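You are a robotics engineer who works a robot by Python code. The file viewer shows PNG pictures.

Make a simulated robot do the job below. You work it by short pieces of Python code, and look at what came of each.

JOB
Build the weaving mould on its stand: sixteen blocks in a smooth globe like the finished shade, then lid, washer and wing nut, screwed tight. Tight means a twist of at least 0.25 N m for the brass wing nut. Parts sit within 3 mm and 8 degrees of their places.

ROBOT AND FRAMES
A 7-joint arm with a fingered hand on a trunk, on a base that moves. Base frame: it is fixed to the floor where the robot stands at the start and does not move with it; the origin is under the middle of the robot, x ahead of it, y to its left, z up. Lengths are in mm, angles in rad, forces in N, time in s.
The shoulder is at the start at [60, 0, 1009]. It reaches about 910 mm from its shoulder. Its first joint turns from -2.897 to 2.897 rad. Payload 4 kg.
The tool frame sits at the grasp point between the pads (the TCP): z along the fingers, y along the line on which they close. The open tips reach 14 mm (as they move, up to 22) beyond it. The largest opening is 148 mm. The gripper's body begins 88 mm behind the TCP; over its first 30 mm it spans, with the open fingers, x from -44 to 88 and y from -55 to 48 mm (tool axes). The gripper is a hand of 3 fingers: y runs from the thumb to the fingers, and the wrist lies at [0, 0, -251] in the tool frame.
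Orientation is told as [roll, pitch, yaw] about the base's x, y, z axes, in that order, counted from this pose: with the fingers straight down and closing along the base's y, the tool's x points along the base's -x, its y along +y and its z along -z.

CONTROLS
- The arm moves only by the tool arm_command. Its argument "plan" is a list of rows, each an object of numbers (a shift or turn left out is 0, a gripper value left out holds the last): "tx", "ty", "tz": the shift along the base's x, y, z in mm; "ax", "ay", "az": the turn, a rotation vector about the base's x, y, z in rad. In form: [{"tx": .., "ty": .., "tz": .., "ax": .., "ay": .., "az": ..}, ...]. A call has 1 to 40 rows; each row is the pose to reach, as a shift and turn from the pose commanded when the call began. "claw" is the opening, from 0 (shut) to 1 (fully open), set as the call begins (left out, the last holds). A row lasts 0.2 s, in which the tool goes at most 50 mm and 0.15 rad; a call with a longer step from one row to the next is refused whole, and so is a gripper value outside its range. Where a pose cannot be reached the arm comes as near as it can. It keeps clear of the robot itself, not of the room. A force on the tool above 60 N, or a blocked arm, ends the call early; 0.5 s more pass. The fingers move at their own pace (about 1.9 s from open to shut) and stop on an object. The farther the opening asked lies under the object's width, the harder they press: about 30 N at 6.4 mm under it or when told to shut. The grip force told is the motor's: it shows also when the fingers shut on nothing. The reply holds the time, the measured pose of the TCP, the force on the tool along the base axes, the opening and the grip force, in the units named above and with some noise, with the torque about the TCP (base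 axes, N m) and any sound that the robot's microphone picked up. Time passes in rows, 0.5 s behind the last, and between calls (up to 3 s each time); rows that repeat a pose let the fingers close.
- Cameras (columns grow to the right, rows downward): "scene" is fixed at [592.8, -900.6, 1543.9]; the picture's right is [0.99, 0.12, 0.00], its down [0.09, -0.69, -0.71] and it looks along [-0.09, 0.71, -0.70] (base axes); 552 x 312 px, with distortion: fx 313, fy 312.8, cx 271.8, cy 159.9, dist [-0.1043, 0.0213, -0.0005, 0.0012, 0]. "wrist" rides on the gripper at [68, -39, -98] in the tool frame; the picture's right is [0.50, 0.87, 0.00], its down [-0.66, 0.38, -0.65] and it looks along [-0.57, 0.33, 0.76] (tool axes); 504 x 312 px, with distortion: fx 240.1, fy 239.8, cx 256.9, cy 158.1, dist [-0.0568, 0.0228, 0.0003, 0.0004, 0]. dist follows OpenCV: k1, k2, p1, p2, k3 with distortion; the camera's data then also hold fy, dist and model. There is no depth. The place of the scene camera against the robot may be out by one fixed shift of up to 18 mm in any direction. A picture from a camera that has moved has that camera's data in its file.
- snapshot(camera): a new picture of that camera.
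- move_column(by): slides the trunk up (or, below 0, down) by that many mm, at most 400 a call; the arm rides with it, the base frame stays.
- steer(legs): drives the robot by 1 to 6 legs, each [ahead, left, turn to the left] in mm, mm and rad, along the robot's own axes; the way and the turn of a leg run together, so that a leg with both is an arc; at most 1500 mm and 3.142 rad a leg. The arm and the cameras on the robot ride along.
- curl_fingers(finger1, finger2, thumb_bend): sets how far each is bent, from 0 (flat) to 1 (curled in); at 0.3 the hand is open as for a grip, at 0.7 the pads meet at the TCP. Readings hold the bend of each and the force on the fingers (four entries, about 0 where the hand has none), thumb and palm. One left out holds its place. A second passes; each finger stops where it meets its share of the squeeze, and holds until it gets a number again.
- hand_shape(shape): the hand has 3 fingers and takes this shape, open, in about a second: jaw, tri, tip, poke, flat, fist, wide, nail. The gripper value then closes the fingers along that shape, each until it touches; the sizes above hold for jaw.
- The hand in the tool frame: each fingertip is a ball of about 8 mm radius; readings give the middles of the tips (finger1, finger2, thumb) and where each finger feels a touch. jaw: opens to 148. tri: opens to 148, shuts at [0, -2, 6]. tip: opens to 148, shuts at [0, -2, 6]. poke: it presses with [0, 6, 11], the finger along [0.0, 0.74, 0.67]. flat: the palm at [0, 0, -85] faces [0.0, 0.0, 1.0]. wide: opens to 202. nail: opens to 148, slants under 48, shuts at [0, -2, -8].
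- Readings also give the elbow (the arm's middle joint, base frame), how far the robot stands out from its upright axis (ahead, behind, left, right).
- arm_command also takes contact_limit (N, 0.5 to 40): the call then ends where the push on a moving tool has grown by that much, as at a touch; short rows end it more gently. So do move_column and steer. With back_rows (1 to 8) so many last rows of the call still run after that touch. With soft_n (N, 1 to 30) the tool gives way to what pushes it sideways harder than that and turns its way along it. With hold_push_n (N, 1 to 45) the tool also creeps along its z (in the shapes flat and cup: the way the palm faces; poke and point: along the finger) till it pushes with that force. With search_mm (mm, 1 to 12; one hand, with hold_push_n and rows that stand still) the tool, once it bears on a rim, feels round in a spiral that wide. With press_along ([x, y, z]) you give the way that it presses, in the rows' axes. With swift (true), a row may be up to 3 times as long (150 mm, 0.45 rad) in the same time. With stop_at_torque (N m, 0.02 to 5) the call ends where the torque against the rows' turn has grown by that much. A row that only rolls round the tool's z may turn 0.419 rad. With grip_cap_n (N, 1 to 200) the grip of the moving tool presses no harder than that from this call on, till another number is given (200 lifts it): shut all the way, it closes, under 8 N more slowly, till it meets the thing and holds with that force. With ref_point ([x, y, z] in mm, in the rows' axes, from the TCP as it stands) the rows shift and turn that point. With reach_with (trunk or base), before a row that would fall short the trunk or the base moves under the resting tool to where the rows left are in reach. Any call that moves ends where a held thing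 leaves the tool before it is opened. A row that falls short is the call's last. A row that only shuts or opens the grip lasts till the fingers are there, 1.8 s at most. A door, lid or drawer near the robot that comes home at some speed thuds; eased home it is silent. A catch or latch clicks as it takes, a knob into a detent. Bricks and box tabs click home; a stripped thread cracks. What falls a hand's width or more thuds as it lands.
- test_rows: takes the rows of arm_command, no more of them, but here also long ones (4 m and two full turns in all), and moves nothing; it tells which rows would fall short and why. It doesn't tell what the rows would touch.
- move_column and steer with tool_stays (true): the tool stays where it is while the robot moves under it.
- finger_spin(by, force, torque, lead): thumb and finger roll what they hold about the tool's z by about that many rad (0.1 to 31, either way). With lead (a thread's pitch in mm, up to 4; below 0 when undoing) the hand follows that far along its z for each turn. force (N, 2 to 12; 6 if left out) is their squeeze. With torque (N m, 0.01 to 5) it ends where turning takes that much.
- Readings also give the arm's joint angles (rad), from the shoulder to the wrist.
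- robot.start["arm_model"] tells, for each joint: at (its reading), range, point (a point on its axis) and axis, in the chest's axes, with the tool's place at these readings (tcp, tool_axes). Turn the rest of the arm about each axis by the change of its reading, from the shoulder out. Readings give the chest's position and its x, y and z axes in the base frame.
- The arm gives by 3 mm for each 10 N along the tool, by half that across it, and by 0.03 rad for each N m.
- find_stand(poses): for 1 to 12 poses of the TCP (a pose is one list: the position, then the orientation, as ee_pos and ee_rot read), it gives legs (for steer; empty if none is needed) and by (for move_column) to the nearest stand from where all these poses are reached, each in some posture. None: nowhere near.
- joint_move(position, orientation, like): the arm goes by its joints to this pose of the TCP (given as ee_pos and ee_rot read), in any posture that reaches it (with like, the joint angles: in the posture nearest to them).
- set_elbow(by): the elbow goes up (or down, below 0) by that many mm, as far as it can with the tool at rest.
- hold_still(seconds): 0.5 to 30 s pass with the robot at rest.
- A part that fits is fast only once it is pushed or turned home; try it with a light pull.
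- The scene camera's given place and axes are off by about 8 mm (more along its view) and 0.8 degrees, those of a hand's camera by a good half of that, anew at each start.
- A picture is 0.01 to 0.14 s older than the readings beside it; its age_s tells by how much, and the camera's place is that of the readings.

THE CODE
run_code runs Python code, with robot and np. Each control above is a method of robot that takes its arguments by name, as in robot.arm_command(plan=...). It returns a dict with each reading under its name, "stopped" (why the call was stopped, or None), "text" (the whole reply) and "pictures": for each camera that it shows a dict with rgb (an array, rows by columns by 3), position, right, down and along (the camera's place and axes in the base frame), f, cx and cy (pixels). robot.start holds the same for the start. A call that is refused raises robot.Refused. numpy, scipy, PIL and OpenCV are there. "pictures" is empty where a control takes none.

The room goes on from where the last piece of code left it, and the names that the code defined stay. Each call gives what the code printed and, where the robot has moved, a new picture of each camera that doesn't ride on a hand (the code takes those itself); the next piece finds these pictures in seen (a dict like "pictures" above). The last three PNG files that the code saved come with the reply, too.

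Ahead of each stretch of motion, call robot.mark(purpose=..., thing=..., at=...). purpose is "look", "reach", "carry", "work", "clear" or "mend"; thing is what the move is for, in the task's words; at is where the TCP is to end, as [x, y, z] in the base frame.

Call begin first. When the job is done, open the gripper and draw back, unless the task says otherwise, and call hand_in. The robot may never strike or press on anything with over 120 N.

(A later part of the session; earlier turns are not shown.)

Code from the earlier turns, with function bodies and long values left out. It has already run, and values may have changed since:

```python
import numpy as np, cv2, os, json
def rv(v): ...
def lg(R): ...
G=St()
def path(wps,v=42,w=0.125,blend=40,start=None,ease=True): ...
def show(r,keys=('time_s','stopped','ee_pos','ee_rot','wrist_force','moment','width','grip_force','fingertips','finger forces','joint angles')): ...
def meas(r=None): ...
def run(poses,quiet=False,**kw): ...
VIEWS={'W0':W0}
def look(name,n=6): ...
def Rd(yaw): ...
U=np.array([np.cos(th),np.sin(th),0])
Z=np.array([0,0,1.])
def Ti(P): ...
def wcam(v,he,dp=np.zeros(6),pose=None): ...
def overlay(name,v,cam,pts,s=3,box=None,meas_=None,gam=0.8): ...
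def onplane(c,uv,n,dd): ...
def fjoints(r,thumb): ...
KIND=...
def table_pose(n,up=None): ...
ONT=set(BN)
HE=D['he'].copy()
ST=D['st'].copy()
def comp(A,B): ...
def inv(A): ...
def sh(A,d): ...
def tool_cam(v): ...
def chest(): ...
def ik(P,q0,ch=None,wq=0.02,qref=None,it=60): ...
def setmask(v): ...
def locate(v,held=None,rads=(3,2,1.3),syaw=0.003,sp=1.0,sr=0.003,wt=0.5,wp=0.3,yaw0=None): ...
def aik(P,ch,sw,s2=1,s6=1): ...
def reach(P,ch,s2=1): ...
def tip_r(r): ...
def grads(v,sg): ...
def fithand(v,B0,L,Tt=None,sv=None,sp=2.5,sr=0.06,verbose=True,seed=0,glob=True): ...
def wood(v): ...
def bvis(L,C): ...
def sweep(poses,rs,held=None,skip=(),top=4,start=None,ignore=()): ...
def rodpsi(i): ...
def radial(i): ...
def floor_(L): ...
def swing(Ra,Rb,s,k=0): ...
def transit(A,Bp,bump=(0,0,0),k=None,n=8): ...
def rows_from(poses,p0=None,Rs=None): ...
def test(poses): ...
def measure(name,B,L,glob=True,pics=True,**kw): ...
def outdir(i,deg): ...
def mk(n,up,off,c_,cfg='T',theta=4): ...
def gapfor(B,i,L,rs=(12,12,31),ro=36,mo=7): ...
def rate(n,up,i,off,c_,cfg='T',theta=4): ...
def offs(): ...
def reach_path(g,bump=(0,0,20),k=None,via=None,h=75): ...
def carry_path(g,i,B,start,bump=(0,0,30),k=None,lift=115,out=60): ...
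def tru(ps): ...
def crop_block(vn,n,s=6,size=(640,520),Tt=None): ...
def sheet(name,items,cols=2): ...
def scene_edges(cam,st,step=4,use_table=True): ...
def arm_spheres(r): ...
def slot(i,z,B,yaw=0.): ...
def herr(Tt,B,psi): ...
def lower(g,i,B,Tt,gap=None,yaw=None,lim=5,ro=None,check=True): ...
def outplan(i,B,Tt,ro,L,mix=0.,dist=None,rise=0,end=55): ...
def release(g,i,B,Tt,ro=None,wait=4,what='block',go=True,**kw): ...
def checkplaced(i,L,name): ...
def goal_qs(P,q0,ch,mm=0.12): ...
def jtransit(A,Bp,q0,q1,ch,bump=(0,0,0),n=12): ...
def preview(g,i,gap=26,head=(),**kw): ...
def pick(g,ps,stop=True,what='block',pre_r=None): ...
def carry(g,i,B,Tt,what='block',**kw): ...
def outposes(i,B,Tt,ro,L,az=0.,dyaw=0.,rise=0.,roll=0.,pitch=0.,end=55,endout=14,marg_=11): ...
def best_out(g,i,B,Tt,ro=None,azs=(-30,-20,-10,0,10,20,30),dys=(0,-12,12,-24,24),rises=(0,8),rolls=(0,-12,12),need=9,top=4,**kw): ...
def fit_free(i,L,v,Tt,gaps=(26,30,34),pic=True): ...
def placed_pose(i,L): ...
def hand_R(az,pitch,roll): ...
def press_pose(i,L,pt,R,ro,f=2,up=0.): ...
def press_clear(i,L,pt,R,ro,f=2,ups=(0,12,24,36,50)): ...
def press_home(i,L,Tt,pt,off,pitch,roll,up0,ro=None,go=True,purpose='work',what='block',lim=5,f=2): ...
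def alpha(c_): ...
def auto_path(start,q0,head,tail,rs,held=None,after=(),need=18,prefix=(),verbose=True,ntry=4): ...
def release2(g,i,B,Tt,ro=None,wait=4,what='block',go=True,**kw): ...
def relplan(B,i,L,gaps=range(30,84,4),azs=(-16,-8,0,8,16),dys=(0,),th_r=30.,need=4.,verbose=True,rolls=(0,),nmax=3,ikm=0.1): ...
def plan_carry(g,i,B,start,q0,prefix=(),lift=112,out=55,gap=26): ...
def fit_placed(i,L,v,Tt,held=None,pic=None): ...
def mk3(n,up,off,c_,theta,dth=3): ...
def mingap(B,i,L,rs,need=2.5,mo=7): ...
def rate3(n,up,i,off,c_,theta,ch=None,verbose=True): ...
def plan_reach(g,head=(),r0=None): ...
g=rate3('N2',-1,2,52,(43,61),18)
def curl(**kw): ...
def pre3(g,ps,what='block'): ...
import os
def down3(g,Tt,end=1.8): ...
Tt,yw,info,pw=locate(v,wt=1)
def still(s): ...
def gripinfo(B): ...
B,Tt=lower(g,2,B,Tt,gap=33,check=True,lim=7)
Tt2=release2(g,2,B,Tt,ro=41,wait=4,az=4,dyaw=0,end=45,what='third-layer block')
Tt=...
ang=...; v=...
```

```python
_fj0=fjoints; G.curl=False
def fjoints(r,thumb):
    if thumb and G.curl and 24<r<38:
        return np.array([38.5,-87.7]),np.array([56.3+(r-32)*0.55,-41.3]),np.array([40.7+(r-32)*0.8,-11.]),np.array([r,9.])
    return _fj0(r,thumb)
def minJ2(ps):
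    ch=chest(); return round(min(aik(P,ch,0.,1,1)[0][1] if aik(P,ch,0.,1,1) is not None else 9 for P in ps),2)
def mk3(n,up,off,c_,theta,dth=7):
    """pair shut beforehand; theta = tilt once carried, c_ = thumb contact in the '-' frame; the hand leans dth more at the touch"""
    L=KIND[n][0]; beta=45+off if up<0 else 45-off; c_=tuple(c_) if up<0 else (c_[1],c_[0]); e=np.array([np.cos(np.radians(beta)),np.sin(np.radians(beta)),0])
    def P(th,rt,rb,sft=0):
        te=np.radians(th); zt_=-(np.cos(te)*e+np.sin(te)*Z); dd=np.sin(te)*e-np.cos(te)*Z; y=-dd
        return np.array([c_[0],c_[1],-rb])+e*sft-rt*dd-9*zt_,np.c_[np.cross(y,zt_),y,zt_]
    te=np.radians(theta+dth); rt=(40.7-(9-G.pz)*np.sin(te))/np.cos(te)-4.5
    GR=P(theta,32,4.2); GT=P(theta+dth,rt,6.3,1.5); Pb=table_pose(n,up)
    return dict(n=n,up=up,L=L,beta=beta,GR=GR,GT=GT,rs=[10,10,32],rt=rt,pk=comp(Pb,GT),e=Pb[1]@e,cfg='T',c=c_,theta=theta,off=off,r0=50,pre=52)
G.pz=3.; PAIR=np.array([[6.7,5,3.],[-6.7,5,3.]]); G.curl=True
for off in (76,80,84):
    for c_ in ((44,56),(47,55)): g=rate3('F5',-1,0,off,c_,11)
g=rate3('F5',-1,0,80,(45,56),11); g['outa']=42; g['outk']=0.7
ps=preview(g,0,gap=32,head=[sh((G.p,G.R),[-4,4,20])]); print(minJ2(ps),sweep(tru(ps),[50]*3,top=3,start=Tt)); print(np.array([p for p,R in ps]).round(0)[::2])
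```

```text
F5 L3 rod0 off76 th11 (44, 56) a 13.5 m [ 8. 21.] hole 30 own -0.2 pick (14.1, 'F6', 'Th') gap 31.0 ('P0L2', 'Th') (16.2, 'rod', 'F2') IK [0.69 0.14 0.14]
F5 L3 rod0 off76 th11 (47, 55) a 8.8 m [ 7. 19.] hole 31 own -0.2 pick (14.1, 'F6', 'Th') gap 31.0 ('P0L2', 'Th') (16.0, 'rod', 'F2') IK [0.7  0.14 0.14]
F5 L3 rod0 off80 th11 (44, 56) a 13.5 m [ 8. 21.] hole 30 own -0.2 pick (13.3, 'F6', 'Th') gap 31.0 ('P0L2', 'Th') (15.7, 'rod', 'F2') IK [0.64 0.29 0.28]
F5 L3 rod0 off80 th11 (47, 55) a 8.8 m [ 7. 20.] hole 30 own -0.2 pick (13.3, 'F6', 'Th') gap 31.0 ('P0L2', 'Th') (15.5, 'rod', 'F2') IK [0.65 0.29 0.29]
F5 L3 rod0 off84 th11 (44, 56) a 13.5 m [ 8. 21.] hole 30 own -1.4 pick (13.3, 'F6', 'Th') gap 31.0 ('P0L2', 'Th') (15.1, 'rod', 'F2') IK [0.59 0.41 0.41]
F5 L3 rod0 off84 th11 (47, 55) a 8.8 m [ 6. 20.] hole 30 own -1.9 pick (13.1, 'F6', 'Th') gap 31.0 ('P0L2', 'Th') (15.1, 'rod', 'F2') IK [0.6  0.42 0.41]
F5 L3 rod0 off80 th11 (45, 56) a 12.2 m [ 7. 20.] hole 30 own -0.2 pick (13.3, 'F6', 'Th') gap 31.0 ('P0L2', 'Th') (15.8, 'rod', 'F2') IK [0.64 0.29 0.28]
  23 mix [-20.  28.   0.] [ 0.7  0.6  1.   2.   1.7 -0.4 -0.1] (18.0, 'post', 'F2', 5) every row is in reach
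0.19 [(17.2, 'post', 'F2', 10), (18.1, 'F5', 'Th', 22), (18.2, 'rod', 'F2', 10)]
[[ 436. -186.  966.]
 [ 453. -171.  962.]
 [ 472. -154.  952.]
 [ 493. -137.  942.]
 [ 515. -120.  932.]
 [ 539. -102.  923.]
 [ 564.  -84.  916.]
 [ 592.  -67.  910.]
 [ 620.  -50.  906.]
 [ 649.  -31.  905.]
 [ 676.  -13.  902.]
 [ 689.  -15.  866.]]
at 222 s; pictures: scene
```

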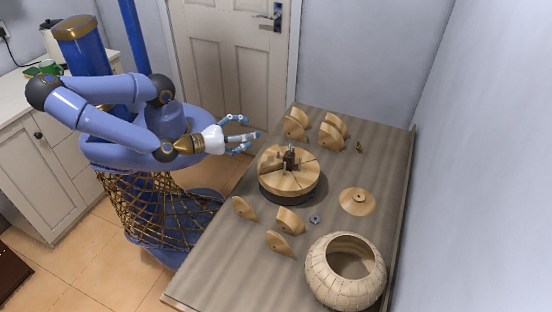

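```python
ch=chest(); print([round(aik(P,ch,0.,1,1)[0][1],2) for P in ps]); print([round(float(np.degrees(np.arcsin(-R[2,2])))) for p,R in ps])
def auto_path(start,q0,head,tail,rs,held=None,after=(),need=18,prefix=(),verbose=True,ntry=4):
    """start -> head waypoints -> arc -> tail waypoints; picks the shortest clear arc that the arm can follow"""
    ch=chest(); A=head[-1] if head else start; qa,e=ik(A,q0,ch); cands=[]; gq=goal_qs(tail[0],qa,ch,0.03); seen=[]
    if not gq: print('goal out of reach')
    sd=np.cross(Z,tail[0][0]-A[0]); sd/=np.linalg.norm(sd)+1e-9
    bumps=sorted([Z*z_+sd*s_ for z_ in (0,30,60,100,150) for s_ in (0,-35,35,-70,70)],key=np.linalg.norm)
    ends=min(sweep(tru([A]),rs,held,top=1)[0][0],sweep(tru([tail[0]]),rs,held,top=1)[0][0])
    def J2(P): o=aik(P,ch,0.,1,1); return 9 if o is None else o[0][1]
    jend=min(J2(A),J2(tail[0]),0.42)
    for cost,q1 in gq:
        if any(np.abs(q1-q).max()<0.6 for q in seen): continue
        seen.append(q1)
        if len(seen)>ntry: break
        tr0=jtransit(A,tail[0],qa,q1,ch); n=len(tr0); dR=lg(tail[0][1]@A[1].T)
        for mode,w_,lead in (('mix',0.6,1),('joint',0.,1),('line',1,1),('lead',1,0.65),('lag',1,1.5),('flat',1,1)):
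            k=0
            for bv in bumps:
                tr=[]
                for j,(p,R) in enumerate(tr0):
                    s=(j+1)/n; f=1-(1-s)**(1/lead) if lead<=1 else s**lead
                    if mode=='flat':
                        ax=np.cross(Z,R[:,2]); nn=np.linalg.norm(ax)
                        if nn>0.25: R=rv(-ax/nn*0.35*np.sin(np.pi*s)**2*min(1,(nn-0.25)*3)*(-R[2,2]>0.1))@R
                    tr.append((p*(1-w_)+w_*(A[0]+(tail[0][0]-A[0])*f)+bv*np.sin(np.pi*f),R))
                cl=sweep(tru(tr),rs,held,top=1,start=tru([A])[0])[0]
                if cl[0]>=min(need,ends-2):
                    ps=path(list(head)+tr+list(tail[1:]),blend=45,start=start); ln=np.linalg.norm(np.diff([p for p,R in ps],axis=0),axis=1).sum(); j2=min(J2(P) for P in tr)
                    cands.append((len(ps)+cost+ln/100+40*max(0,jend-0.04-j2),ps,q1,mode,bv.round(0),cl,round(j2,2))); k+=1
                    if k>=3 or np.linalg.norm(bv)==0: break
    for c_,ps,q1,mode,bz,cl,j2 in sorted(cands,key=lambda t:t[0])[:25]:
        allp=list(prefix)+ps; st=int(np.ceil(len(allp)/(40-len(after)))); t=test(allp[::-1][::st][::-1]+list(after))
        if verbose: print(' ',len(ps),mode,bz,q1.round(1),cl,'J2',j2,t[:110])
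        if 'every row' in t and len(ps)<=40: G.lastps=ps; return ps,q1
    return None,None
g=rate3('F5',-1,0,79,(45,56),11); g['outa']=50; g['outk']=0.45
ps=preview(g,0,gap=32,head=[sh((G.p,G.R),[-2,6,12])]); print(minJ2(ps),sweep(tru(ps),[50]*3,top=3,start=Tt)); print(np.array([p for p,R in ps]).round(0)[::2])
```

```text
[np.float64(0.38), np.float64(0.34), np.float64(0.32), np.float64(0.3), np.float64(0.28), np.float64(0.26), np.float64(0.24), np.float64(0.22), np.float64(0.21), np.float64(0.2), np.float64(0.19), np.float64(0.19), np.float64(0.2), np.float64(0.21), np.float64(0.22), np.float64(0.24), np.float64(0.27), np.float64(0.29), np.float64(0.32), np.float64(0.35), np.float64(0.39), np.float64(0.45), np.float64(0.49)]
[9, 10, 13, 15, 17, 19, 22, 24, 27, 30, 32, 35, 37, 39, 42, 44, 46, 47, 49, 50, 51, 51, 51]
F5 L3 rod0 off79 th11 (45, 56) a 12.2 m [ 7. 20.] hole 30 own -0.2 pick (13.7, 'F6', 'Th') gap 31.0 ('P0L2', 'Th') (15.9, 'rod', 'F2') IK [0.65 0.25 0.25]
  23 joint [ 20. -28. 100.] [ 0.7  0.6  1.   2.   1.8 -0.4 -0.2] (26.3, 'F5', 'F2', 11) J2 0.26 every row is in reach
goal out of reach
0.26 [(18.4, 'F5', 'Th', 22), (30.2, 'F6', 'Th', 22), (30.3, 'stud', 'F2', 15)]
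[[ 440. -186.  962.]
 [ 473. -195.  974.]
 [ 509. -202.  982.]
 [ 543. -205.  987.]
 [ 575. -203.  989.]
 [ 605. -194.  986.]
 [ 631. -177.  978.]
 [ 654. -151.  964.]
 [ 669. -114.  946.]
 [ 678.  -67.  926.]
 [ 679.  -16.  903.]
 [ 689.  -15.  866.]]
at 222 s; pictures: scene
```

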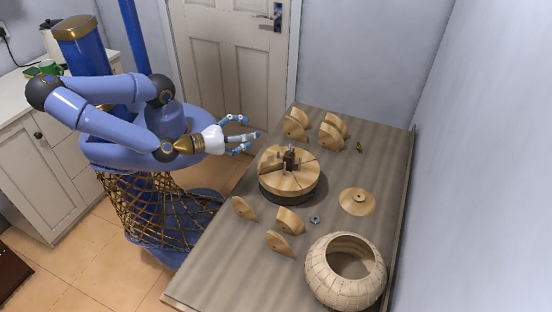

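```python
ch0=chest(); print(Ti(ch0[0]),Ti(ch0[0]+[60,0,0]))
def tilt_slot(i,z,B,tau,yaw=0.):
    """block pitched nose-down by tau about its hole, toward the side the hand comes from"""
    P=slot(i,z,B,yaw); b=-P[1][:,2]*[1,1,0]; b/=np.linalg.norm(b); Q=rv(np.cross(b,Z)*np.radians(tau)); c=np.r_[ST[:2]+ST[3]*radial(i)[:2],z]
    return c+Q@(P[0]-c),Q@P[1]
for fw,dz in ((0,0),(50,0),(50,80),(70,0),(70,80)):
    ch=(ch0[0]+U*fw+Z*dz,ch0[1]); print('fw',fw,'dz',dz)
    for lab,n,up,i,offl,c_,tau in (('farL3','F5',-1,0,(60,68,76),(45,56),0),('farL4','F2',1,0,(55,62,70,78),(33,40),10),('nearL4','F3',-1,2,(45,52,60,68),(33,40),10),('rightL4','N3',1,3,(15,30,45),(33,40),10),('leftL3','F6',-1,1,(25,35,45),(45,56),0)):
        out=[]
        for off in offl:
            g_=mk3(n,up,off,c_,11); Bq=inv(g_['GR']); P=tilt_slot(i,floor_(g_['L'])+(18 if tau else 31),Bq,tau); Pw=sh(P,radial(i)*45+Z*30)
            o=aik(sh(Pw,Z*10),ch,0.,1,1); out.append((off,reach(P,ch)[0],reach(Pw,ch)[0],round(o[0][1],2) if o else None))
        print('  ',lab,[tuple(None if x is None else float(x) for x in o) for o in out])
    print('   lid',reach((np.array([796.4,-251.8,790]),Rd(0)),ch)[0],'nut',reach((np.array([818.4,5.7,785]),Rd(0)),ch)[0],'stud',reach((np.r_[ST[:2],950],Rd(0)),ch)[0],aik((np.r_[ST[:2],960],Rd(0)),ch,0.,1,1)[0].round(2))
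```

```text
[-520.08  -18.37 1008.3 ] [-462.41   -1.83 1008.3 ]
fw 0 dz 0
   farL3 [(60.0, -9.0, -9.0, None), (68.0, -9.0, -9.0, None), (76.0, 0.14, -9.0, None)]
   farL4 [(55.0, -9.0, -9.0, None), (62.0, -9.0, -9.0, None), (70.0, 0.17, -9.0, None), (78.0, 0.39, 0.14, 1.27)]
   nearL4 [(45.0, 0.16, 0.04, 0.2), (52.0, 0.25, 0.14, 0.26), (60.0, 0.37, 0.25, 0.32), (68.0, 0.49, 0.36, 0.38)]
   rightL4 [(15.0, 0.86, 0.83, 0.72), (30.0, 0.62, 0.74, 0.59), (45.0, 0.39, 0.5, 0.46)]
   leftL3 [(25.0, 0.76, 0.88, 0.78), (35.0, 0.59, 0.7, 0.7), (45.0, 0.43, 0.53, 0.62)]
   lid -9 nut -9 stud 0.88 [ 0.28  0.38  0.    1.61  0.    1.16 -1.85]
fw 50 dz 0
   farL3 [(60.0, -0.12, -9.0, None), (68.0, 0.14, -9.0, None), (76.0, 0.35, 0.17, 1.26)]
   farL4 [(55.0, 0.01, -9.0, None), (62.0, 0.17, -0.11, 1.3), (70.0, 0.34, 0.16, 1.12), (78.0, 0.52, 0.38, 1.0)]
   nearL4 [(45.0, 0.02, -0.07, 0.12), (52.0, 0.12, 0.02, 0.18), (60.0, 0.23, 0.12, 0.25), (68.0, 0.34, 0.22, 0.31)]
   rightL4 [(15.0, 0.69, 0.82, 0.63), (30.0, 0.47, 0.59, 0.51), (45.0, 0.25, 0.36, 0.39)]
   leftL3 [(25.0, 0.61, 0.73, 0.71), (35.0, 0.45, 0.57, 0.64), (45.0, 0.3, 0.41, 0.57)]
   lid 0.52 nut -9 stud 0.74 [ 0.28  0.24  0.    1.81  0.    1.09 -1.85]
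fw 50 dz 80
   farL3 [(60.0, -9.0, -9.0, None), (68.0, 0.11, -9.0, None), (76.0, 0.34, 0.14, 1.43)]
   farL4 [(55.0, 0.05, -9.0, None), (62.0, 0.21, -0.07, 1.42), (70.0, 0.39, 0.22, 1.24), (78.0, 0.57, 0.43, 1.13)]
   nearL4 [(45.0, 0.06, -0.07, 0.46), (52.0, 0.15, 0.02, 0.49), (60.0, 0.26, 0.13, 0.52), (68.0, 0.37, 0.23, 0.56)]
   rightL4 [(15.0, 0.72, 0.82, 0.8), (30.0, 0.49, 0.59, 0.7), (45.0, 0.28, 0.37, 0.61)]
   leftL3 [(25.0, 0.68, 0.75, 0.9), (35.0, 0.53, 0.61, 0.84), (45.0, 0.38, 0.46, 0.79)]
   lid 0.5 nut -9 stud 0.63 [ 0.28  0.35  0.    1.93  0.    0.87 -1.85]
fw 70 dz 0
   farL3 [(60.0, 0.01, -9.0, None), (68.0, 0.21, -0.0, 1.32), (76.0, 0.4, 0.26, 1.16)]
   farL4 [(55.0, 0.09, -0.19, 1.29), (62.0, 0.23, 0.04, 1.14), (70.0, 0.39, 0.24, 1.03), (78.0, 0.55, 0.44, 0.94)]
   nearL4 [(45.0, -0.03, -0.12, 0.1), (52.0, 0.07, -0.03, 0.16), (60.0, 0.18, 0.07, 0.22), (68.0, 0.28, 0.18, 0.28)]
   rightL4 [(15.0, 0.63, 0.76, 0.6), (30.0, 0.41, 0.53, 0.48), (45.0, 0.2, 0.32, 0.36)]
   leftL3 [(25.0, 0.56, 0.68, 0.69), (35.0, 0.4, 0.52, 0.62), (45.0, 0.25, 0.36, 0.55)]
   lid 0.78 nut 0.65 stud 0.66 [ 0.28  0.18  0.    1.88  0.    1.07 -1.85]
fw 70 dz 80
   farL3 [(60.0, -0.02, -9.0, None), (68.0, 0.2, -0.07, 1.51), (76.0, 0.4, 0.26, 1.32)]
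   farL4 [(55.0, 0.14, -0.14, 1.41), (62.0, 0.28, 0.09, 1.27), (70.0, 0.44, 0.3, 1.16), (78.0, 0.61, 0.49, 1.07)]
   nearL4 [(45.0, 0.01, -0.11, 0.46), (52.0, 0.1, -0.02, 0.48), (60.0, 0.21, 0.08, 0.51), (68.0, 0.31, 0.18, 0.54)]
   rightL4 [(15.0, 0.66, 0.76, 0.77), (30.0, 0.44, 0.54, 0.67), (45.0, 0.23, 0.32, 0.59)]
   leftL3 [(25.0, 0.63, 0.72, 0.88), (35.0, 0.48, 0.57, 0.83), (45.0, 0.33, 0.41, 0.78)]
   lid 0.77 nut 0.63 stud 0.55 [ 0.28  0.3   0.    2.    0.    0.84 -1.85]
at 222 s; pictures: none, as the robot has not moved
```

```python
def ride(r):
    G.r=r; G.p,G.R=meas(r); G.log.append({k:v for k,v in r.items() if k!='pictures'}); show(r); print(r['robot x, y, heading'],r['chest position'])
g=mk3('F5',-1,0,74,(45,56),11)
robot.mark(purpose='reach',thing='third-layer block',at=g['pk'][0].tolist())
ride(robot.move_column(by=80))
if G.r['stopped'] is None: ride(robot.steer(legs=[[63.5,-18.,0]]))
print(G.r['text'])
v=look('mv',4); setmask(v); Tt,yw,info,pw=locate(v); print(info,(G.p-Tt[0]).round(1)); overlay('a.png',v,wcam(v,HE,pose=Tt),pw,2)
if os.path.exists('b.png'): os.remove('b.png')
```

```text
Traceback (most recent call last):
  File "code123", line 3, in <module>
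    g=mk3('F5',-1,0,74,(45,56),11)
  File "code120", line 10, in mk3
    L=KIND[n][0]; beta=45+off if up<0 else 45-off; c_=tuple(c_) if up<0 else (c_[1],c_[0]); e=np.array([np.cos(np.radians(beta)),np.sin(np.radians(beta)),0])
                                                      ~~~~~^^^^
TypeError: 'int' object is not iterable
at 222 s; pictures: none, as the robot has not moved
```

```python
g=mk3('F5',-1,74,(45,56),11)
robot.mark(purpose='reach',thing='third-layer block',at=g['pk'][0].tolist())
ride(robot.move_column(by=80))
if G.r['stopped'] is None: ride(robot.steer(legs=[[63.5,-18.,0]]))
print(G.r['text'])
v=look('mv',4); setmask(v); Tt,yw,info,pw=locate(v); print(info,(G.p-Tt[0]).round(1)); overlay('a.png',v,wcam(v,HE,pose=Tt),pw,2)
if os.path.exists('b.png'): os.remove('b.png')
```

```text
time_s=223.2; stopped=None; ee_pos=[436.5, -190.2, 1031.5]; ee_rot=[1.425, -0.003, -0.947]; wrist_force=[-0.6, 0.2, 0.2]; moment=[-0.01, -0.03, 0.0]; width=65.4; grip_force=0.0; fingertips=[[35.7, 19.1, 5.9], [-35.2, 20.0, 6.6], [0.4, -40.7, 6.5]]; finger forces=[0.1, 0.0, 0.1, 0.0, 0.1, 0.1]; joint angles=[2.239, 1.105, 1.29, 2.482, 0.712, 0.583, -2.356]
[54.4, -80.1, 0.001] [53.9, -79.0, 1087.4]
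time_s=224.4; stopped=None; ee_pos=[502.2, -208.0, 1031.2]; ee_rot=[1.425, -0.003, -0.947]; wrist_force=[0.4, -0.1, 0.0]; moment=[-0.01, -0.01, 0.05]; width=65.4; grip_force=0.0; fingertips=[[35.7, 19.1, 5.9], [-35.2, 20.0, 6.6], [0.4, -40.7, 6.5]]; finger forces=[0.0, 0.1, 0.1, 0.0, 0.1, 0.0]; joint angles=[2.239, 1.105, 1.292, 2.482, 0.712, 0.585, -2.356]
[118.5, -93.8, 0.002] [118.2, -97.5, 1087.2]
time_s: 224.4
ee_pos: [502.2, -208.0, 1031.2]
ee_rot: [1.425, -0.003, -0.947]
wrist_force: [0.4, -0.1, 0.0]
moment: [-0.01, -0.01, 0.05]
width: 65.4
grip_force: 0.0
shape: jaw
bend: [0.52, 0.52, 0.52]
finger forces: [0.0, 0.1, 0.1, 0.0, 0.1, 0.0]
fingertips: [[35.7, 19.1, 5.9], [-35.2, 20.0, 6.6], [0.4, -40.7, 6.5]]
joint angles: [2.239, 1.105, 1.292, 2.482, 0.712, 0.585, -2.356]
elbow: [17.7, -359.1, 1231.1]
trunk travel left (down, up): [-523.0, 67.0]
robot x, y, heading: [118.5, -93.8, 0.002]
stands out: [422.0, 350.0, 321.0, 338.0]
chest position: [118.2, -97.5, 1087.2]
chest axes: [[1.0, 0.0011, -0.0002], [-0.0011, 1.0, 0.0002], [0.0002, -0.0002, 1.0]]
{'n': 110, 'nst': 70, 'med': 0.14, 'd': array([-0.52, -0.74, -0.06]), 'mrad': array([-0.1, -0.3, -0.4]), 'yaw': -0.0, 'sd': array([0.51, 0.31, 0.3 , 0.14])} [ 1.2  0.5 -0.5]
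at 224 s; pictures: scene, a.png
```

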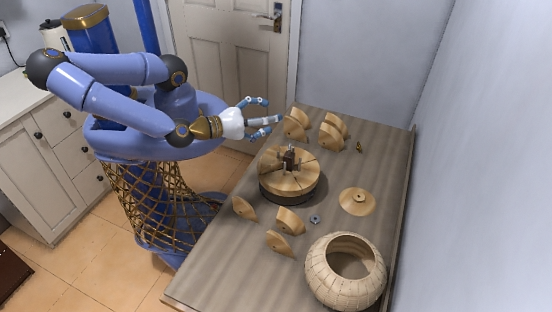

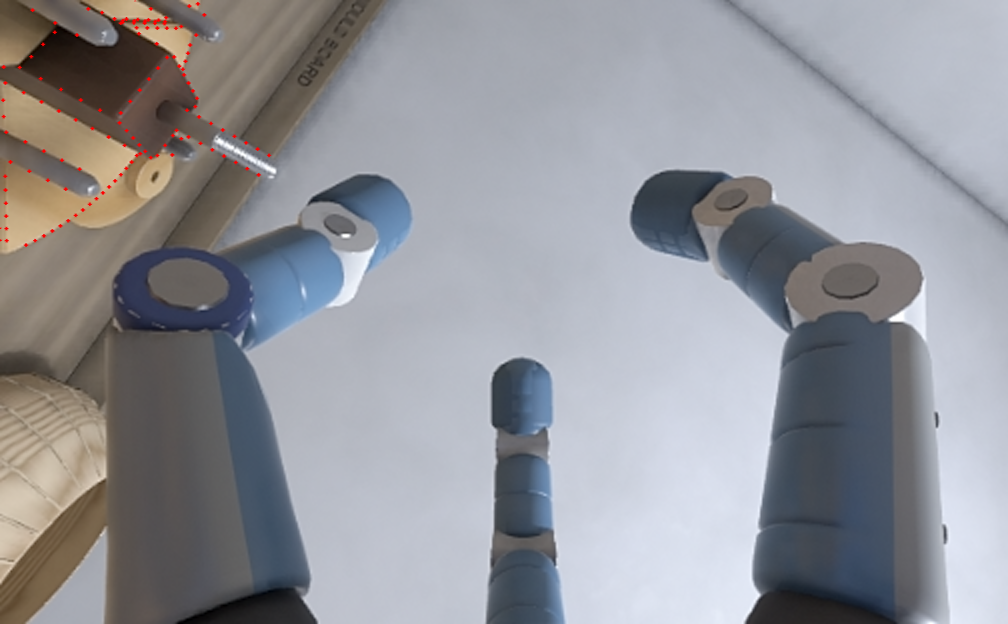

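```python
G.off=G.p-Tt[0]
for off in (72,75,78): rate3('F5',-1,0,off,(45,56),11)
g=rate3('F5',-1,0,76,(45,56),11); g['outa']=40; g['outk']=0.7
ps=preview(g,0,gap=32,head=[]); print(minJ2(ps),sweep(tru(ps),[50]*3,top=3,start=Tt)); print(np.array([p for p,R in ps]).round(0)[::2])
```

```text
F5 L3 rod0 off72 th11 (45, 56) a 12.2 m [ 8. 20.] hole 31 own -0.2 pick (14.2, 'F6', 'Th') gap 30.0 ('P0L2', 'Th') (16.3, 'rod', 'F2') IK [0.52 0.29 0.3 ]
F5 L3 rod0 off75 th11 (45, 56) a 12.2 m [ 7. 20.] hole 30 own -0.2 pick (14.1, 'F6', 'Th') gap 31.0 ('P0L2', 'Th') (16.5, 'rod', 'F2') IK [0.48 0.37 0.37]
F5 L3 rod0 off78 th11 (45, 56) a 12.2 m [ 7. 20.] hole 30 own -0.2 pick (14.1, 'F6', 'Th') gap 31.0 ('P0L2', 'Th') (16.1, 'rod', 'F2') IK [0.45 0.44 0.44]
F5 L3 rod0 off76 th11 (45, 56) a 12.2 m [ 7. 20.] hole 30 own -0.2 pick (14.1, 'F6', 'Th') gap 31.0 ('P0L2', 'Th') (16.4, 'rod', 'F2') IK [0.47 0.39 0.39]
  23 mix [ 26. -23.   0.] [ 0.8  0.8  1.1  2.2  1.2 -0.5  0.3] (22.7, 'stud', 'F2', 6) J2 0.4 every row is in reach
  21 line [0. 0. 0.] [-0.2  1.3 -0.2  0.8  2.3 -2.  -0.9] (36.4, 'rod', 'held', 11) J2 0.42 every row is in reach
0.4 [(18.6, 'F5', 'F2', 22), (22.5, 'stud', 'F2', 12), (27.8, 'post', 'F2', 14)]
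[[ 508. -206. 1028.]
 [ 533. -199. 1015.]
 [ 557. -191. 1001.]
 [ 581. -180.  987.]
 [ 603. -167.  973.]
 [ 623. -151.  959.]
 [ 640. -131.  946.]
 [ 655. -106.  934.]
 [ 666.  -78.  923.]
 [ 674.  -47.  914.]
 [ 681.  -14.  904.]
 [ 691.  -14.  866.]]
at 224 s; pictures: scene
```

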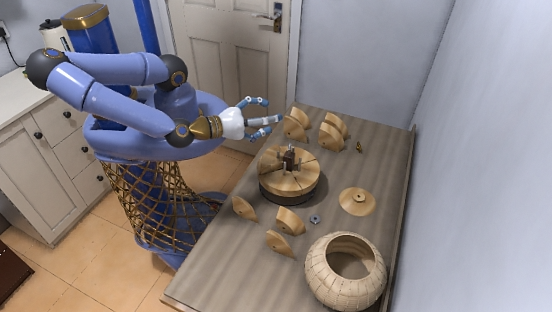

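```python
def pre3(g,ps,what='block',pb=0.8,tb=0.47):
    robot.mark(purpose='reach',thing=what,at=g['pk'][0].tolist())
    curl(finger1=pb,finger2=pb,thumb_bend=tb)
    r=run(ps,quiet=True); show(r); print('bend',r['bend'])
    if r['stopped']: return None
    v=look('p'+g['n'],4); setmask(v); Tt,yw,info,pw=locate(v,wt=1,rads=(4,2.5,1.3)); print('pre',info,'cmd-true',(G.p-Tt[0]).round(1)); G.off=G.p-Tt[0]
    overlay('a.png',v,wcam(v,HE,pose=Tt),pw,3); return Tt
Tt=pre3(g,ps,'third-layer block')
```

```text
time_s=225.7; stopped=None; ee_pos=[500.7, -208.1, 1031.1]; ee_rot=[1.425, -0.003, -0.947]; wrist_force=[0.2, 0.8, -0.9]; moment=[0.0, -0.02, 0.01]; width=38.7; grip_force=0.0; fingertips=[[5.9, 2.7, -2.2], [-5.8, 3.5, -2.4], [0.5, -49.9, 5.4]]; finger forces=[0.1, 0.1, 0.0, 0.1, 0.1, 0.0]; joint angles=[2.239, 1.105, 1.292, 2.482, 0.712, 0.585, -2.356]
bend [0.73, 0.73, 0.47] touch None
time_s=230.9; stopped=None; ee_pos=[690.2, -13.6, 868.2]; ee_rot=[-0.315, 0.539, 2.858]; wrist_force=[0.7, -0.9, -0.2]; moment=[0.01, 0.01, 0.0]; width=34.1; grip_force=0.0; fingertips=[[6.1, -1.8, -1.2], [-5.3, -1.7, -2.0], [0.5, -49.9, 5.4]]; finger forces=[0.0, 0.0, 0.0, 0.0, 0.0, 0.0]; joint angles=[0.836, 1.096, 1.21, 2.157, 1.098, -0.744, 0.258]
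bend [0.74, 0.74, 0.47]
pre {'n': 239, 'nst': 0, 'med': 0.15, 'd': array([ 0.04, -1.22,  0.01]), 'mrad': array([-0.9,  1.9,  0.1]), 'yaw': 0.0, 'sd': array([0.1 , 0.08, 0.14, 0.17])} cmd-true [ 1.1  0.6 -1.3]
at 231 s; pictures: scene, a.png
```

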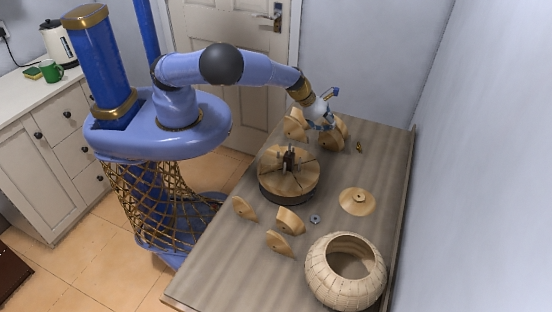

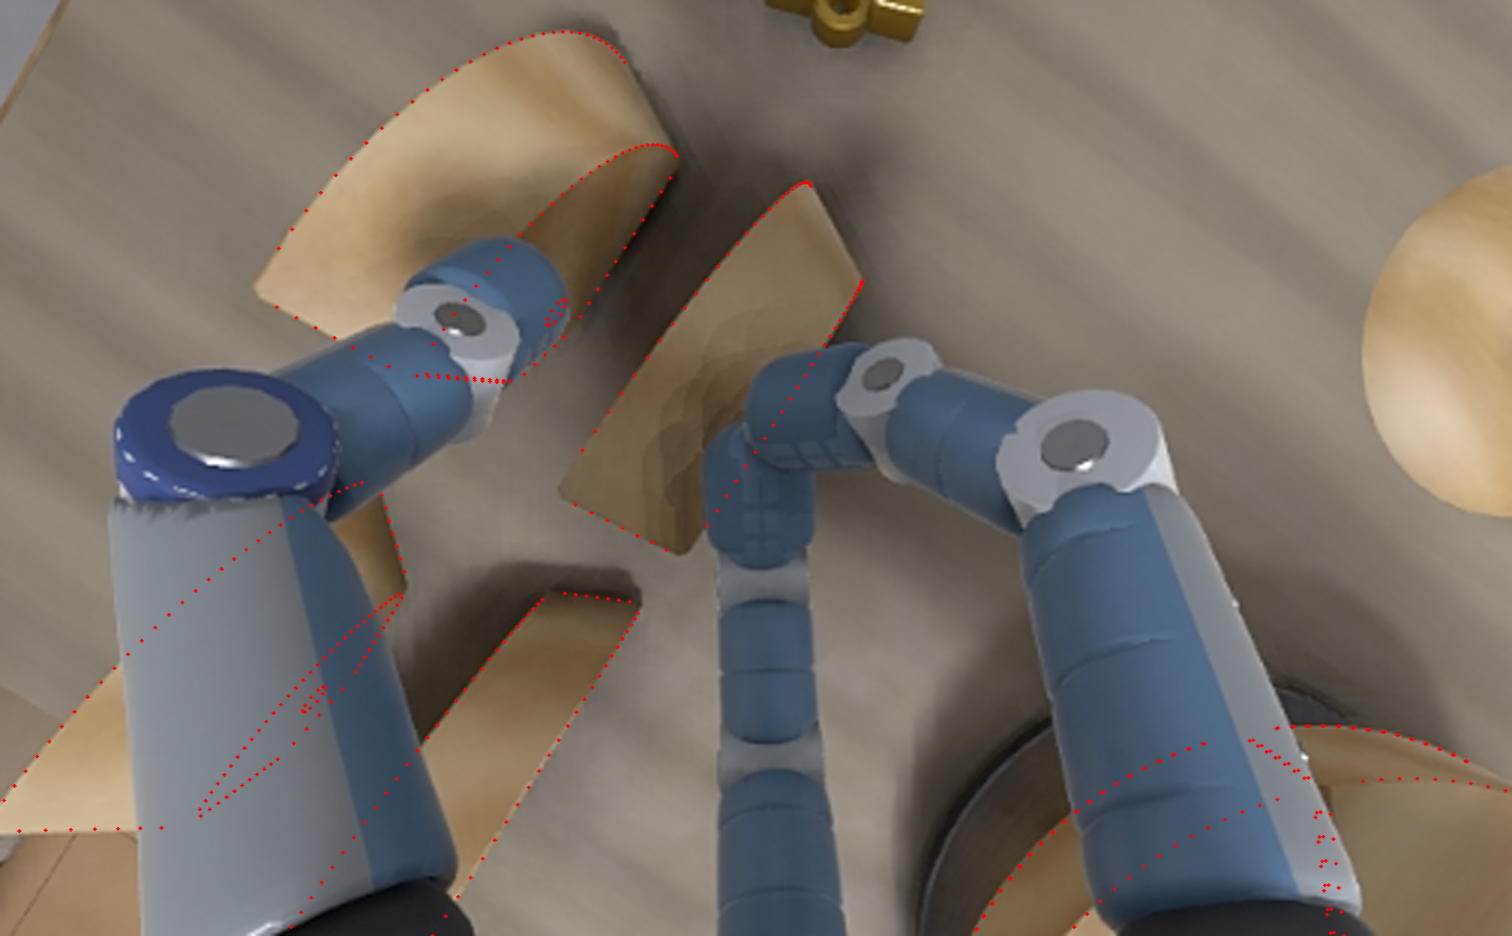

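```python
def retouch(g,th):
    """touch pose from the fingertips as they stand"""
    t=np.array(G.r['fingertips']); py,pz=t[:2,1].mean(),t[:2,2].mean(); te=np.radians(th); be=np.radians(g['beta']); e=np.array([np.cos(be),np.sin(be),0]); c_=g['c']
    rt=(40.7-(9-pz)*np.sin(te))/np.cos(te)-py; zt_=-(np.cos(te)*e+np.sin(te)*Z); dd=np.sin(te)*e-np.cos(te)*Z; y=-dd
    g['GT']=(np.array([c_[0],c_[1],-6.3])+e*1.5-rt*dd-9*zt_,np.c_[np.cross(y,zt_),y,zt_]); g['rt']=rt; g['pk']=comp(table_pose(g['n'],g['up']),g['GT'])
    print('rt',round(rt,1),'tips in block',(t@g['GT'][1].T+g['GT'][0]).round(1).tolist())
def grip3(g,Tt,tb=0.8,push=8):
    r=down3(g,Tt,end=1.2)
    if r['stopped']: return None
    Tt=(G.p-G.off,g['pk'][1]); curl(thumb_bend=tb)
    if G.r['finger forces'][4]<12: still(0.5)
    ONT.discard(g['n']); Pb=table_pose(g['n'],g['up']); B0=comp(inv(Tt),sh(Pb,Pb[1][:,2]*push))
    B,Tt=measure('g'+g['n'],B0,g['L'],wt=1); e_=comp(inv(Pb),comp(Tt,B)); print('vs table',e_[0].round(1),np.degrees(lg(e_[1])).round(1)); gripinfo(B); return B,Tt
retouch(g,18)
B,Tt=grip3(g,Tt)
```

```text
rt 41.1 tips in block [[50.7, 58.3, 34.2], [40.6, 53.1, 34.6], [41.5, 62.8, -13.6]]
time_s=232.3; stopped=None; ee_pos=[702.8, -23.6, 815.4]; ee_rot=[-0.315, 0.539, 2.858]; wrist_force=[-1.0, -0.9, -0.1]; moment=[0.01, 0.0, -0.01]; width=34.2; grip_force=0.0; fingertips=[[6.1, -1.8, -1.2], [-5.3, -1.7, -2.0], [0.5, -49.9, 5.4]]; finger forces=[0.0, 0.1, 0.1, 0.1, 0.1, 0.1]; joint angles=[0.806, 1.223, 1.115, 2.098, 0.941, -0.74, 0.288]
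bend [0.74, 0.74, 0.47] touch None
time_s=233.4; stopped=None; ee_pos=[701.5, -24.2, 818.1]; ee_rot=[-0.32, 0.541, 2.858]; wrist_force=[-0.4, 0.4, 4.5]; moment=[0.07, 0.02, -0.03]; width=25.5; grip_force=6.3; fingertips=[[6.0, 2.6, 0.8], [-5.4, 2.8, 0.5], [0.4, -35.9, 8.7]]; finger forces=[0.1, 0.0, 0.1, 0.1, 11.6, 0.1]; joint angles=[0.81, 1.222, 1.121, 2.1, 0.942, -0.74, 0.288]
bend [0.72, 0.73, 0.58] touch [None, None, [0.2, -31.0, 7.5]]
time_s=233.9; stopped=None; ee_pos=[701.5, -24.2, 818.2]; ee_rot=[-0.32, 0.541, 2.858]; wrist_force=[-0.9, 1.0, 6.0]; moment=[0.08, -0.02, -0.02]; width=25.5; grip_force=5.4; fingertips=[[6.0, 2.6, 0.8], [-5.4, 2.8, 0.5], [0.4, -35.9, 8.7]]; finger forces=[0.0, 0.1, 0.0, 0.0, 11.5, 0.0]; joint angles=[0.812, 1.222, 1.121, 2.1, 0.941, -0.738, 0.29]
bend [0.72, 0.73, 0.58] touch [None, None, [-0.3, -30.7, 7.4]]
hand {'sc': [296, 296, 296], 'd': array([ 1.9, -0.6, -5. ]), 'rot': array([ 8.6,  6.2, -0.1])} {'n': [106, 76], 'med': [0.08, 0.18], 'soff': array([ 0.01, -0.02]), 'd': array([ 0. ,  0.1, -0. ]), 'sdhole': array([0.1 , 0.4 , 0.32]), 'sdrot': array([0.27, 0.18, 0.21]), 'tilt': 7.4, 'tp': array([1.])}
locate {'n': 131, 'nst': 0, 'med': 0.16, 'd': array([-0.2 , -0.8 ,  0.02]), 'mrad': array([-0.8,  0.4, -2. ]), 'yaw': -0.0, 'sd': array([0.09, 0.12, 0.15, 0.17])} cmd-true [ 2.5  0.2 -3.5]
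vs table [-1.2  4.1  1. ] [ 8.9  6.2 -0.1]
tips in block [[48.0, 59.2, 34.5], [38.1, 53.6, 34.6], [45.2, 54.2, -4.7]] tilt 7.4
at 234 s; pictures: scene, a.png, b.png
```

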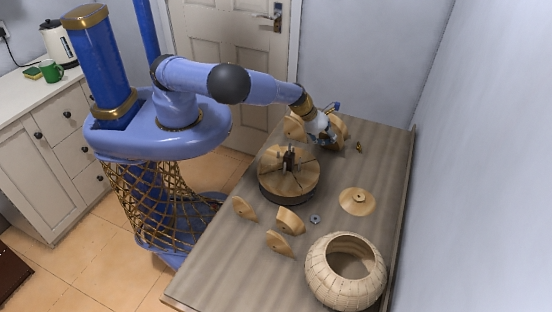

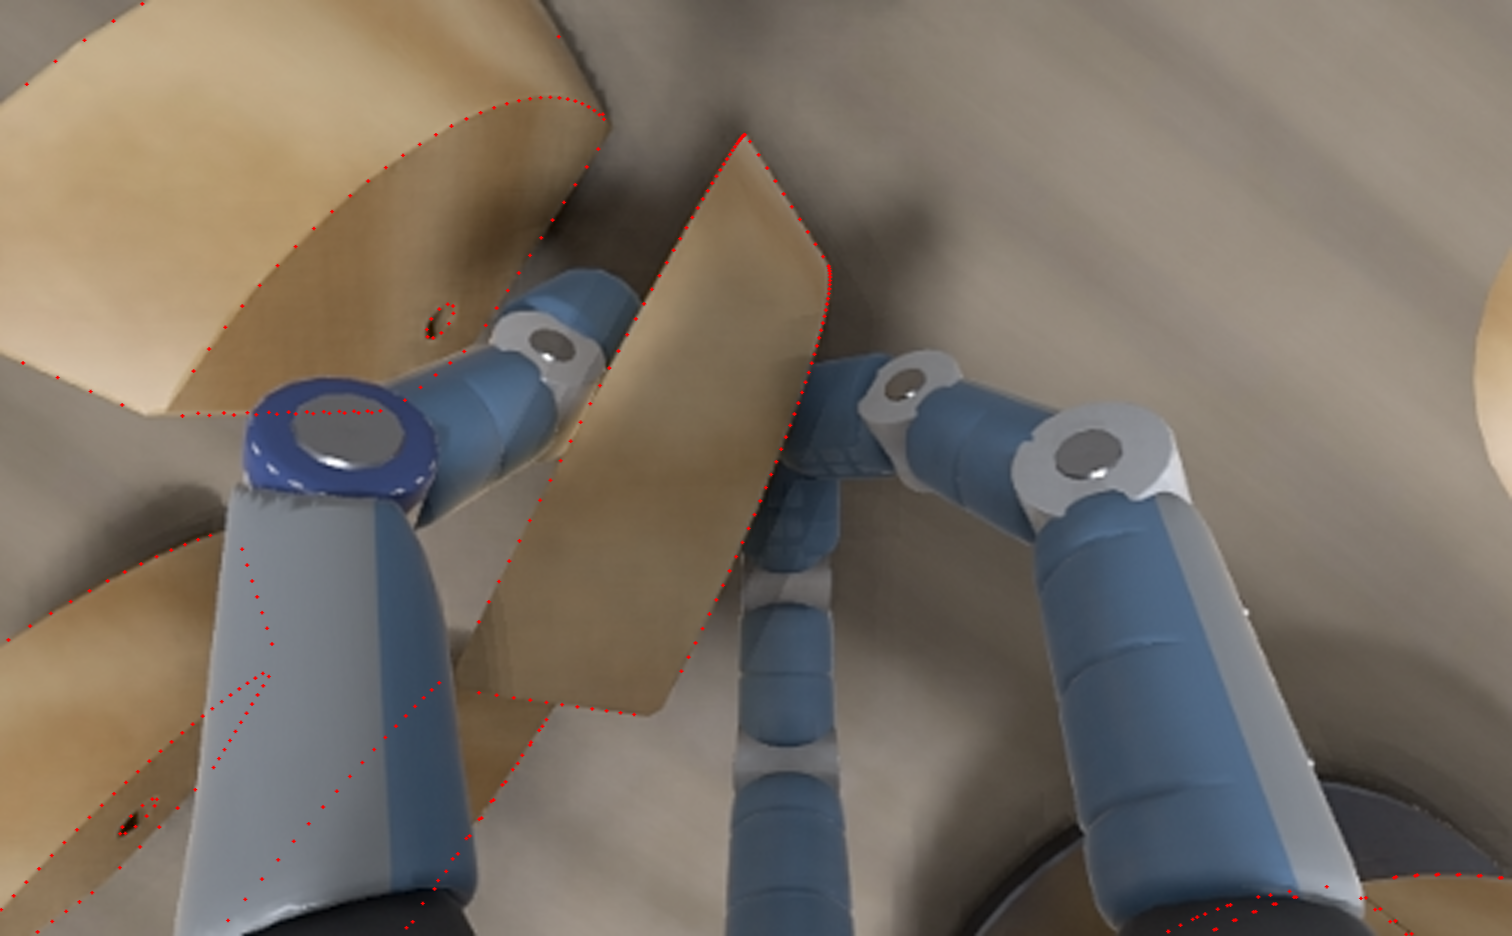

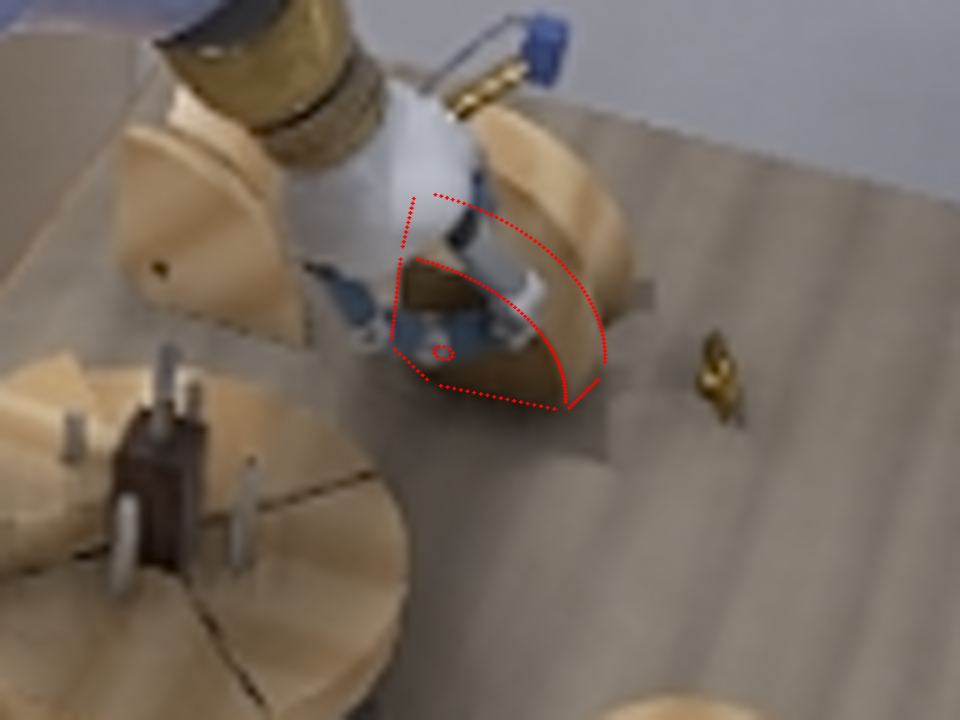

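```python
robot.mark(purpose='carry',thing='third-layer block',at=slot(0,floor_(3)+32,B)[0].tolist())
r=run([sh((G.p,G.R),Z*d_) for d_ in (4,10,18,24)]); print(r['bend'],r.get('touch'))
B,Tt=measure('l'+g['n'],B,3,wt=1); gripinfo(B)
```

```text
time_s=235.1; stopped=None; ee_pos=[702.2, -21.2, 837.5]; ee_rot=[-0.314, 0.541, 2.861]; wrist_force=[0.1, 0.1, -0.3]; moment=[-0.01, -0.02, 0.03]; width=24.9; grip_force=5.3; fingertips=[[5.1, 3.3, 0.1], [-5.9, 4.9, 1.7], [-0.5, -35.1, 9.2]]; finger forces=[0.1, 0.0, 0.1, 0.1, 10.3, 0.1]; joint angles=[0.817, 1.159, 1.145, 2.11, 1.019, -0.724, 0.265]
[0.72, 0.72, 0.59] [None, None, [0.4, -29.4, 8.2]]
hand {'sc': [334, 334, 334], 'd': array([ 0. , -0.7,  1.4]), 'rot': array([ 0.6,  0.1, -0. ])} {'n': [105, 92], 'med': [0.08, 0.15], 'soff': array([-0.02, -0.05]), 'd': array([ 0.,  0., -0.]), 'sdhole': array([0.11, 0.43, 0.32]), 'sdrot': array([0.26, 0.18, 0.22]), 'tilt': 6.8, 'tp': array([0.7])}
locate {'n': 159, 'nst': 1, 'med': 0.17, 'd': array([-0.75, -2.09,  0.7 ]), 'mrad': array([ 0.3,  1.6, -1.2]), 'yaw': 0.0, 'sd': array([0.1 , 0.14, 0.13, 0.17])} cmd-true [ 2.1  0.3 -0.1]
tips in block [[46.9, 60.2, 33.7], [38.4, 53.0, 35.0], [44.8, 53.6, -5.5]] tilt 6.8
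at 235 s; pictures: scene, a.png, b.png
```

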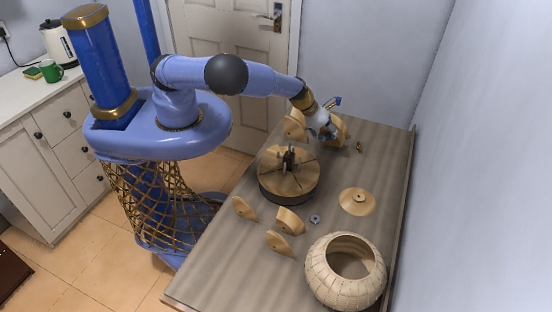

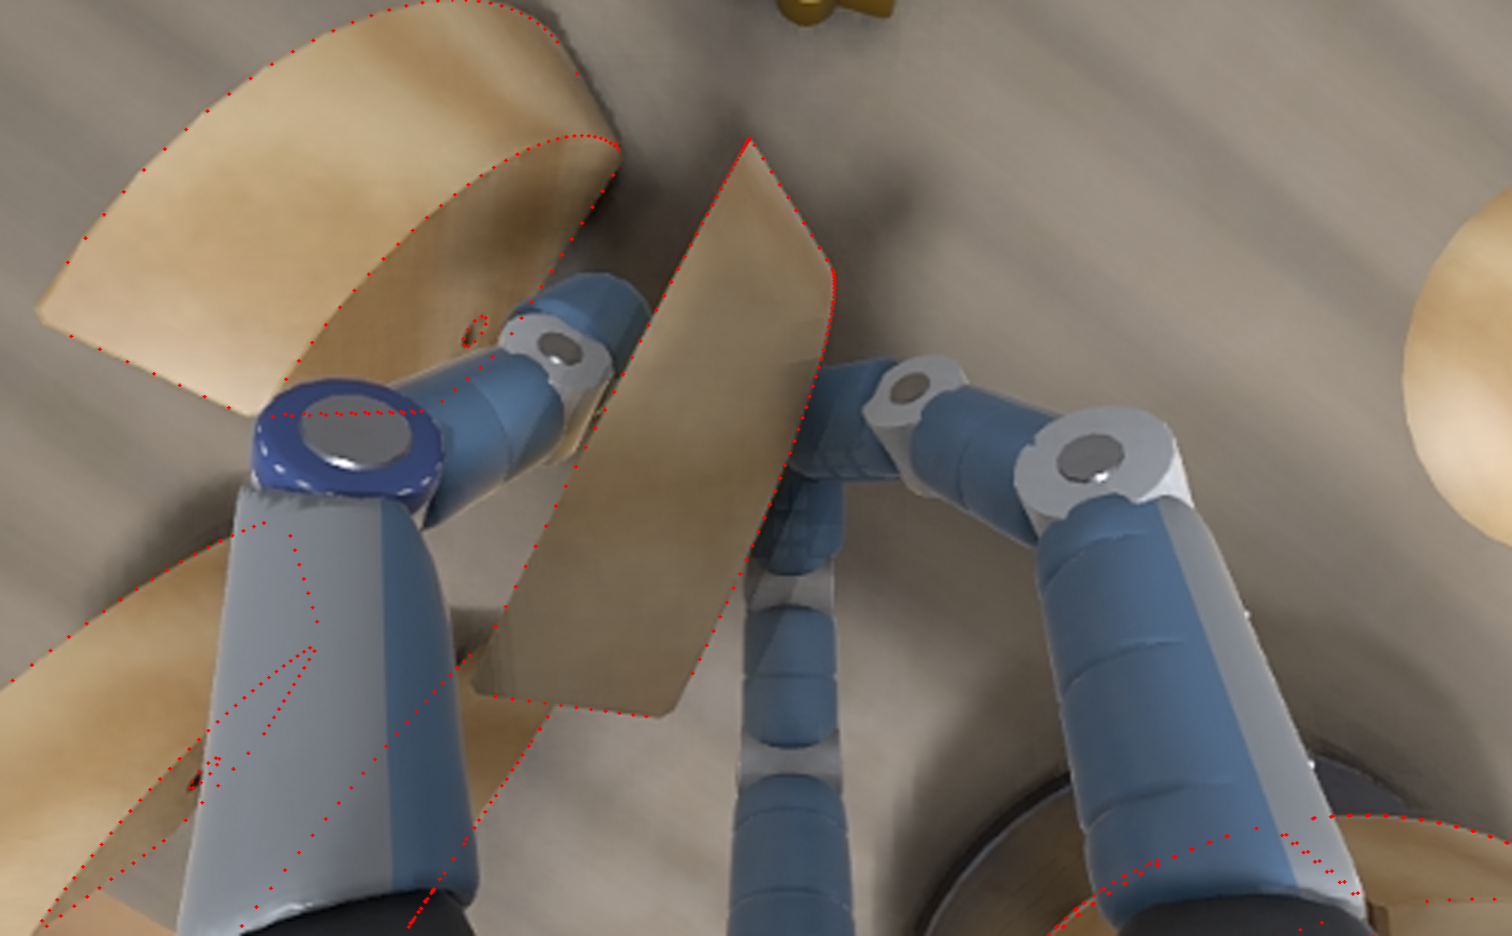

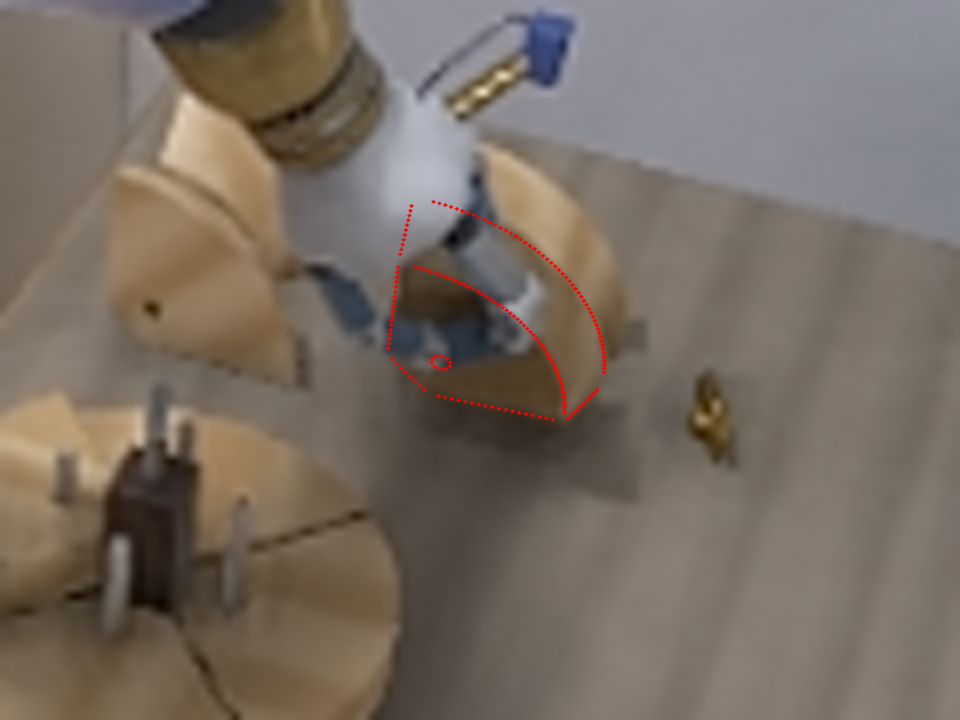

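```python
g['lift']=88
print(mingap(B,0,3,[10,10,35]))
B,Tt=carry(g,0,B,Tt,what='third-layer block',gap=33); gripinfo(B); print(G.r['bend'],G.r.get('touch'))
```

```text
(np.float64(35.0), ('P0L2', 'Th'))
  21 flat [0. 0. 0.] [-0.3  1.4 -0.4  0.8  2.4 -2.  -0.9] (37.6, 'rod', 'held', 11) J2 0.44 every row is in reach
[(11.3, 'post', 'held', 19), (11.5, 'stud', 'held', 19), (18.9, 'rod', 'held', 19)]
time_s=239.6; stopped=None; ee_pos=[636.0, -217.6, 940.1]; ee_rot=[1.45, 0.01, 2.621]; wrist_force=[-0.8, -0.2, 0.3]; moment=[-0.01, 0.02, 0.01]; width=24.8; grip_force=6.1; fingertips=[[5.1, 3.3, 0.1], [-5.9, 4.9, 0.0], [-0.5, -35.1, 9.2]]; finger forces=[0.0, 0.1, 0.0, 0.0, 10.6, 0.1]; joint angles=[-0.264, 1.237, -0.199, 1.098, 2.3, -1.873, -0.712]
hand {'sc': [373, 350, 337], 'd': array([ 0.3, -0.2, -0.3]), 'rot': array([ 1. , -0.3, -0.1])} {'n': [103, 114], 'med': [0.16, 0.09], 'soff': array([-0.01,  0.01]), 'd': array([ 0.1,  0.3, -0.2]), 'sdhole': array([0.17, 0.55, 0.45]), 'sdrot': array([0.37, 0.21, 0.23]), 'tilt': 6.0, 'tp': array([0.6])}
locate {'n': 192, 'nst': 18, 'med': 0.22, 'd': array([-0.59, -0.01,  0.08]), 'mrad': array([ 0. , -0.1,  1.1]), 'yaw': -0.03, 'sd': array([0.38, 0.22, 0.26, 0.14])} cmd-true [ 2.9  0.7 -1.2]
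hole (array([  0.41,  -0.41, 909.22]), array([ 1.32, -0.46, -0.21]))
tips in block [[46.6, 60.6, 33.9], [37.3, 54.8, 35.6], [44.2, 53.2, -5.2]] tilt 6.0
[0.72, 0.72, 0.59] [None, None, [-0.1, -29.8, 8.0]]
at 240 s; pictures: scene, a.png, b.png
```

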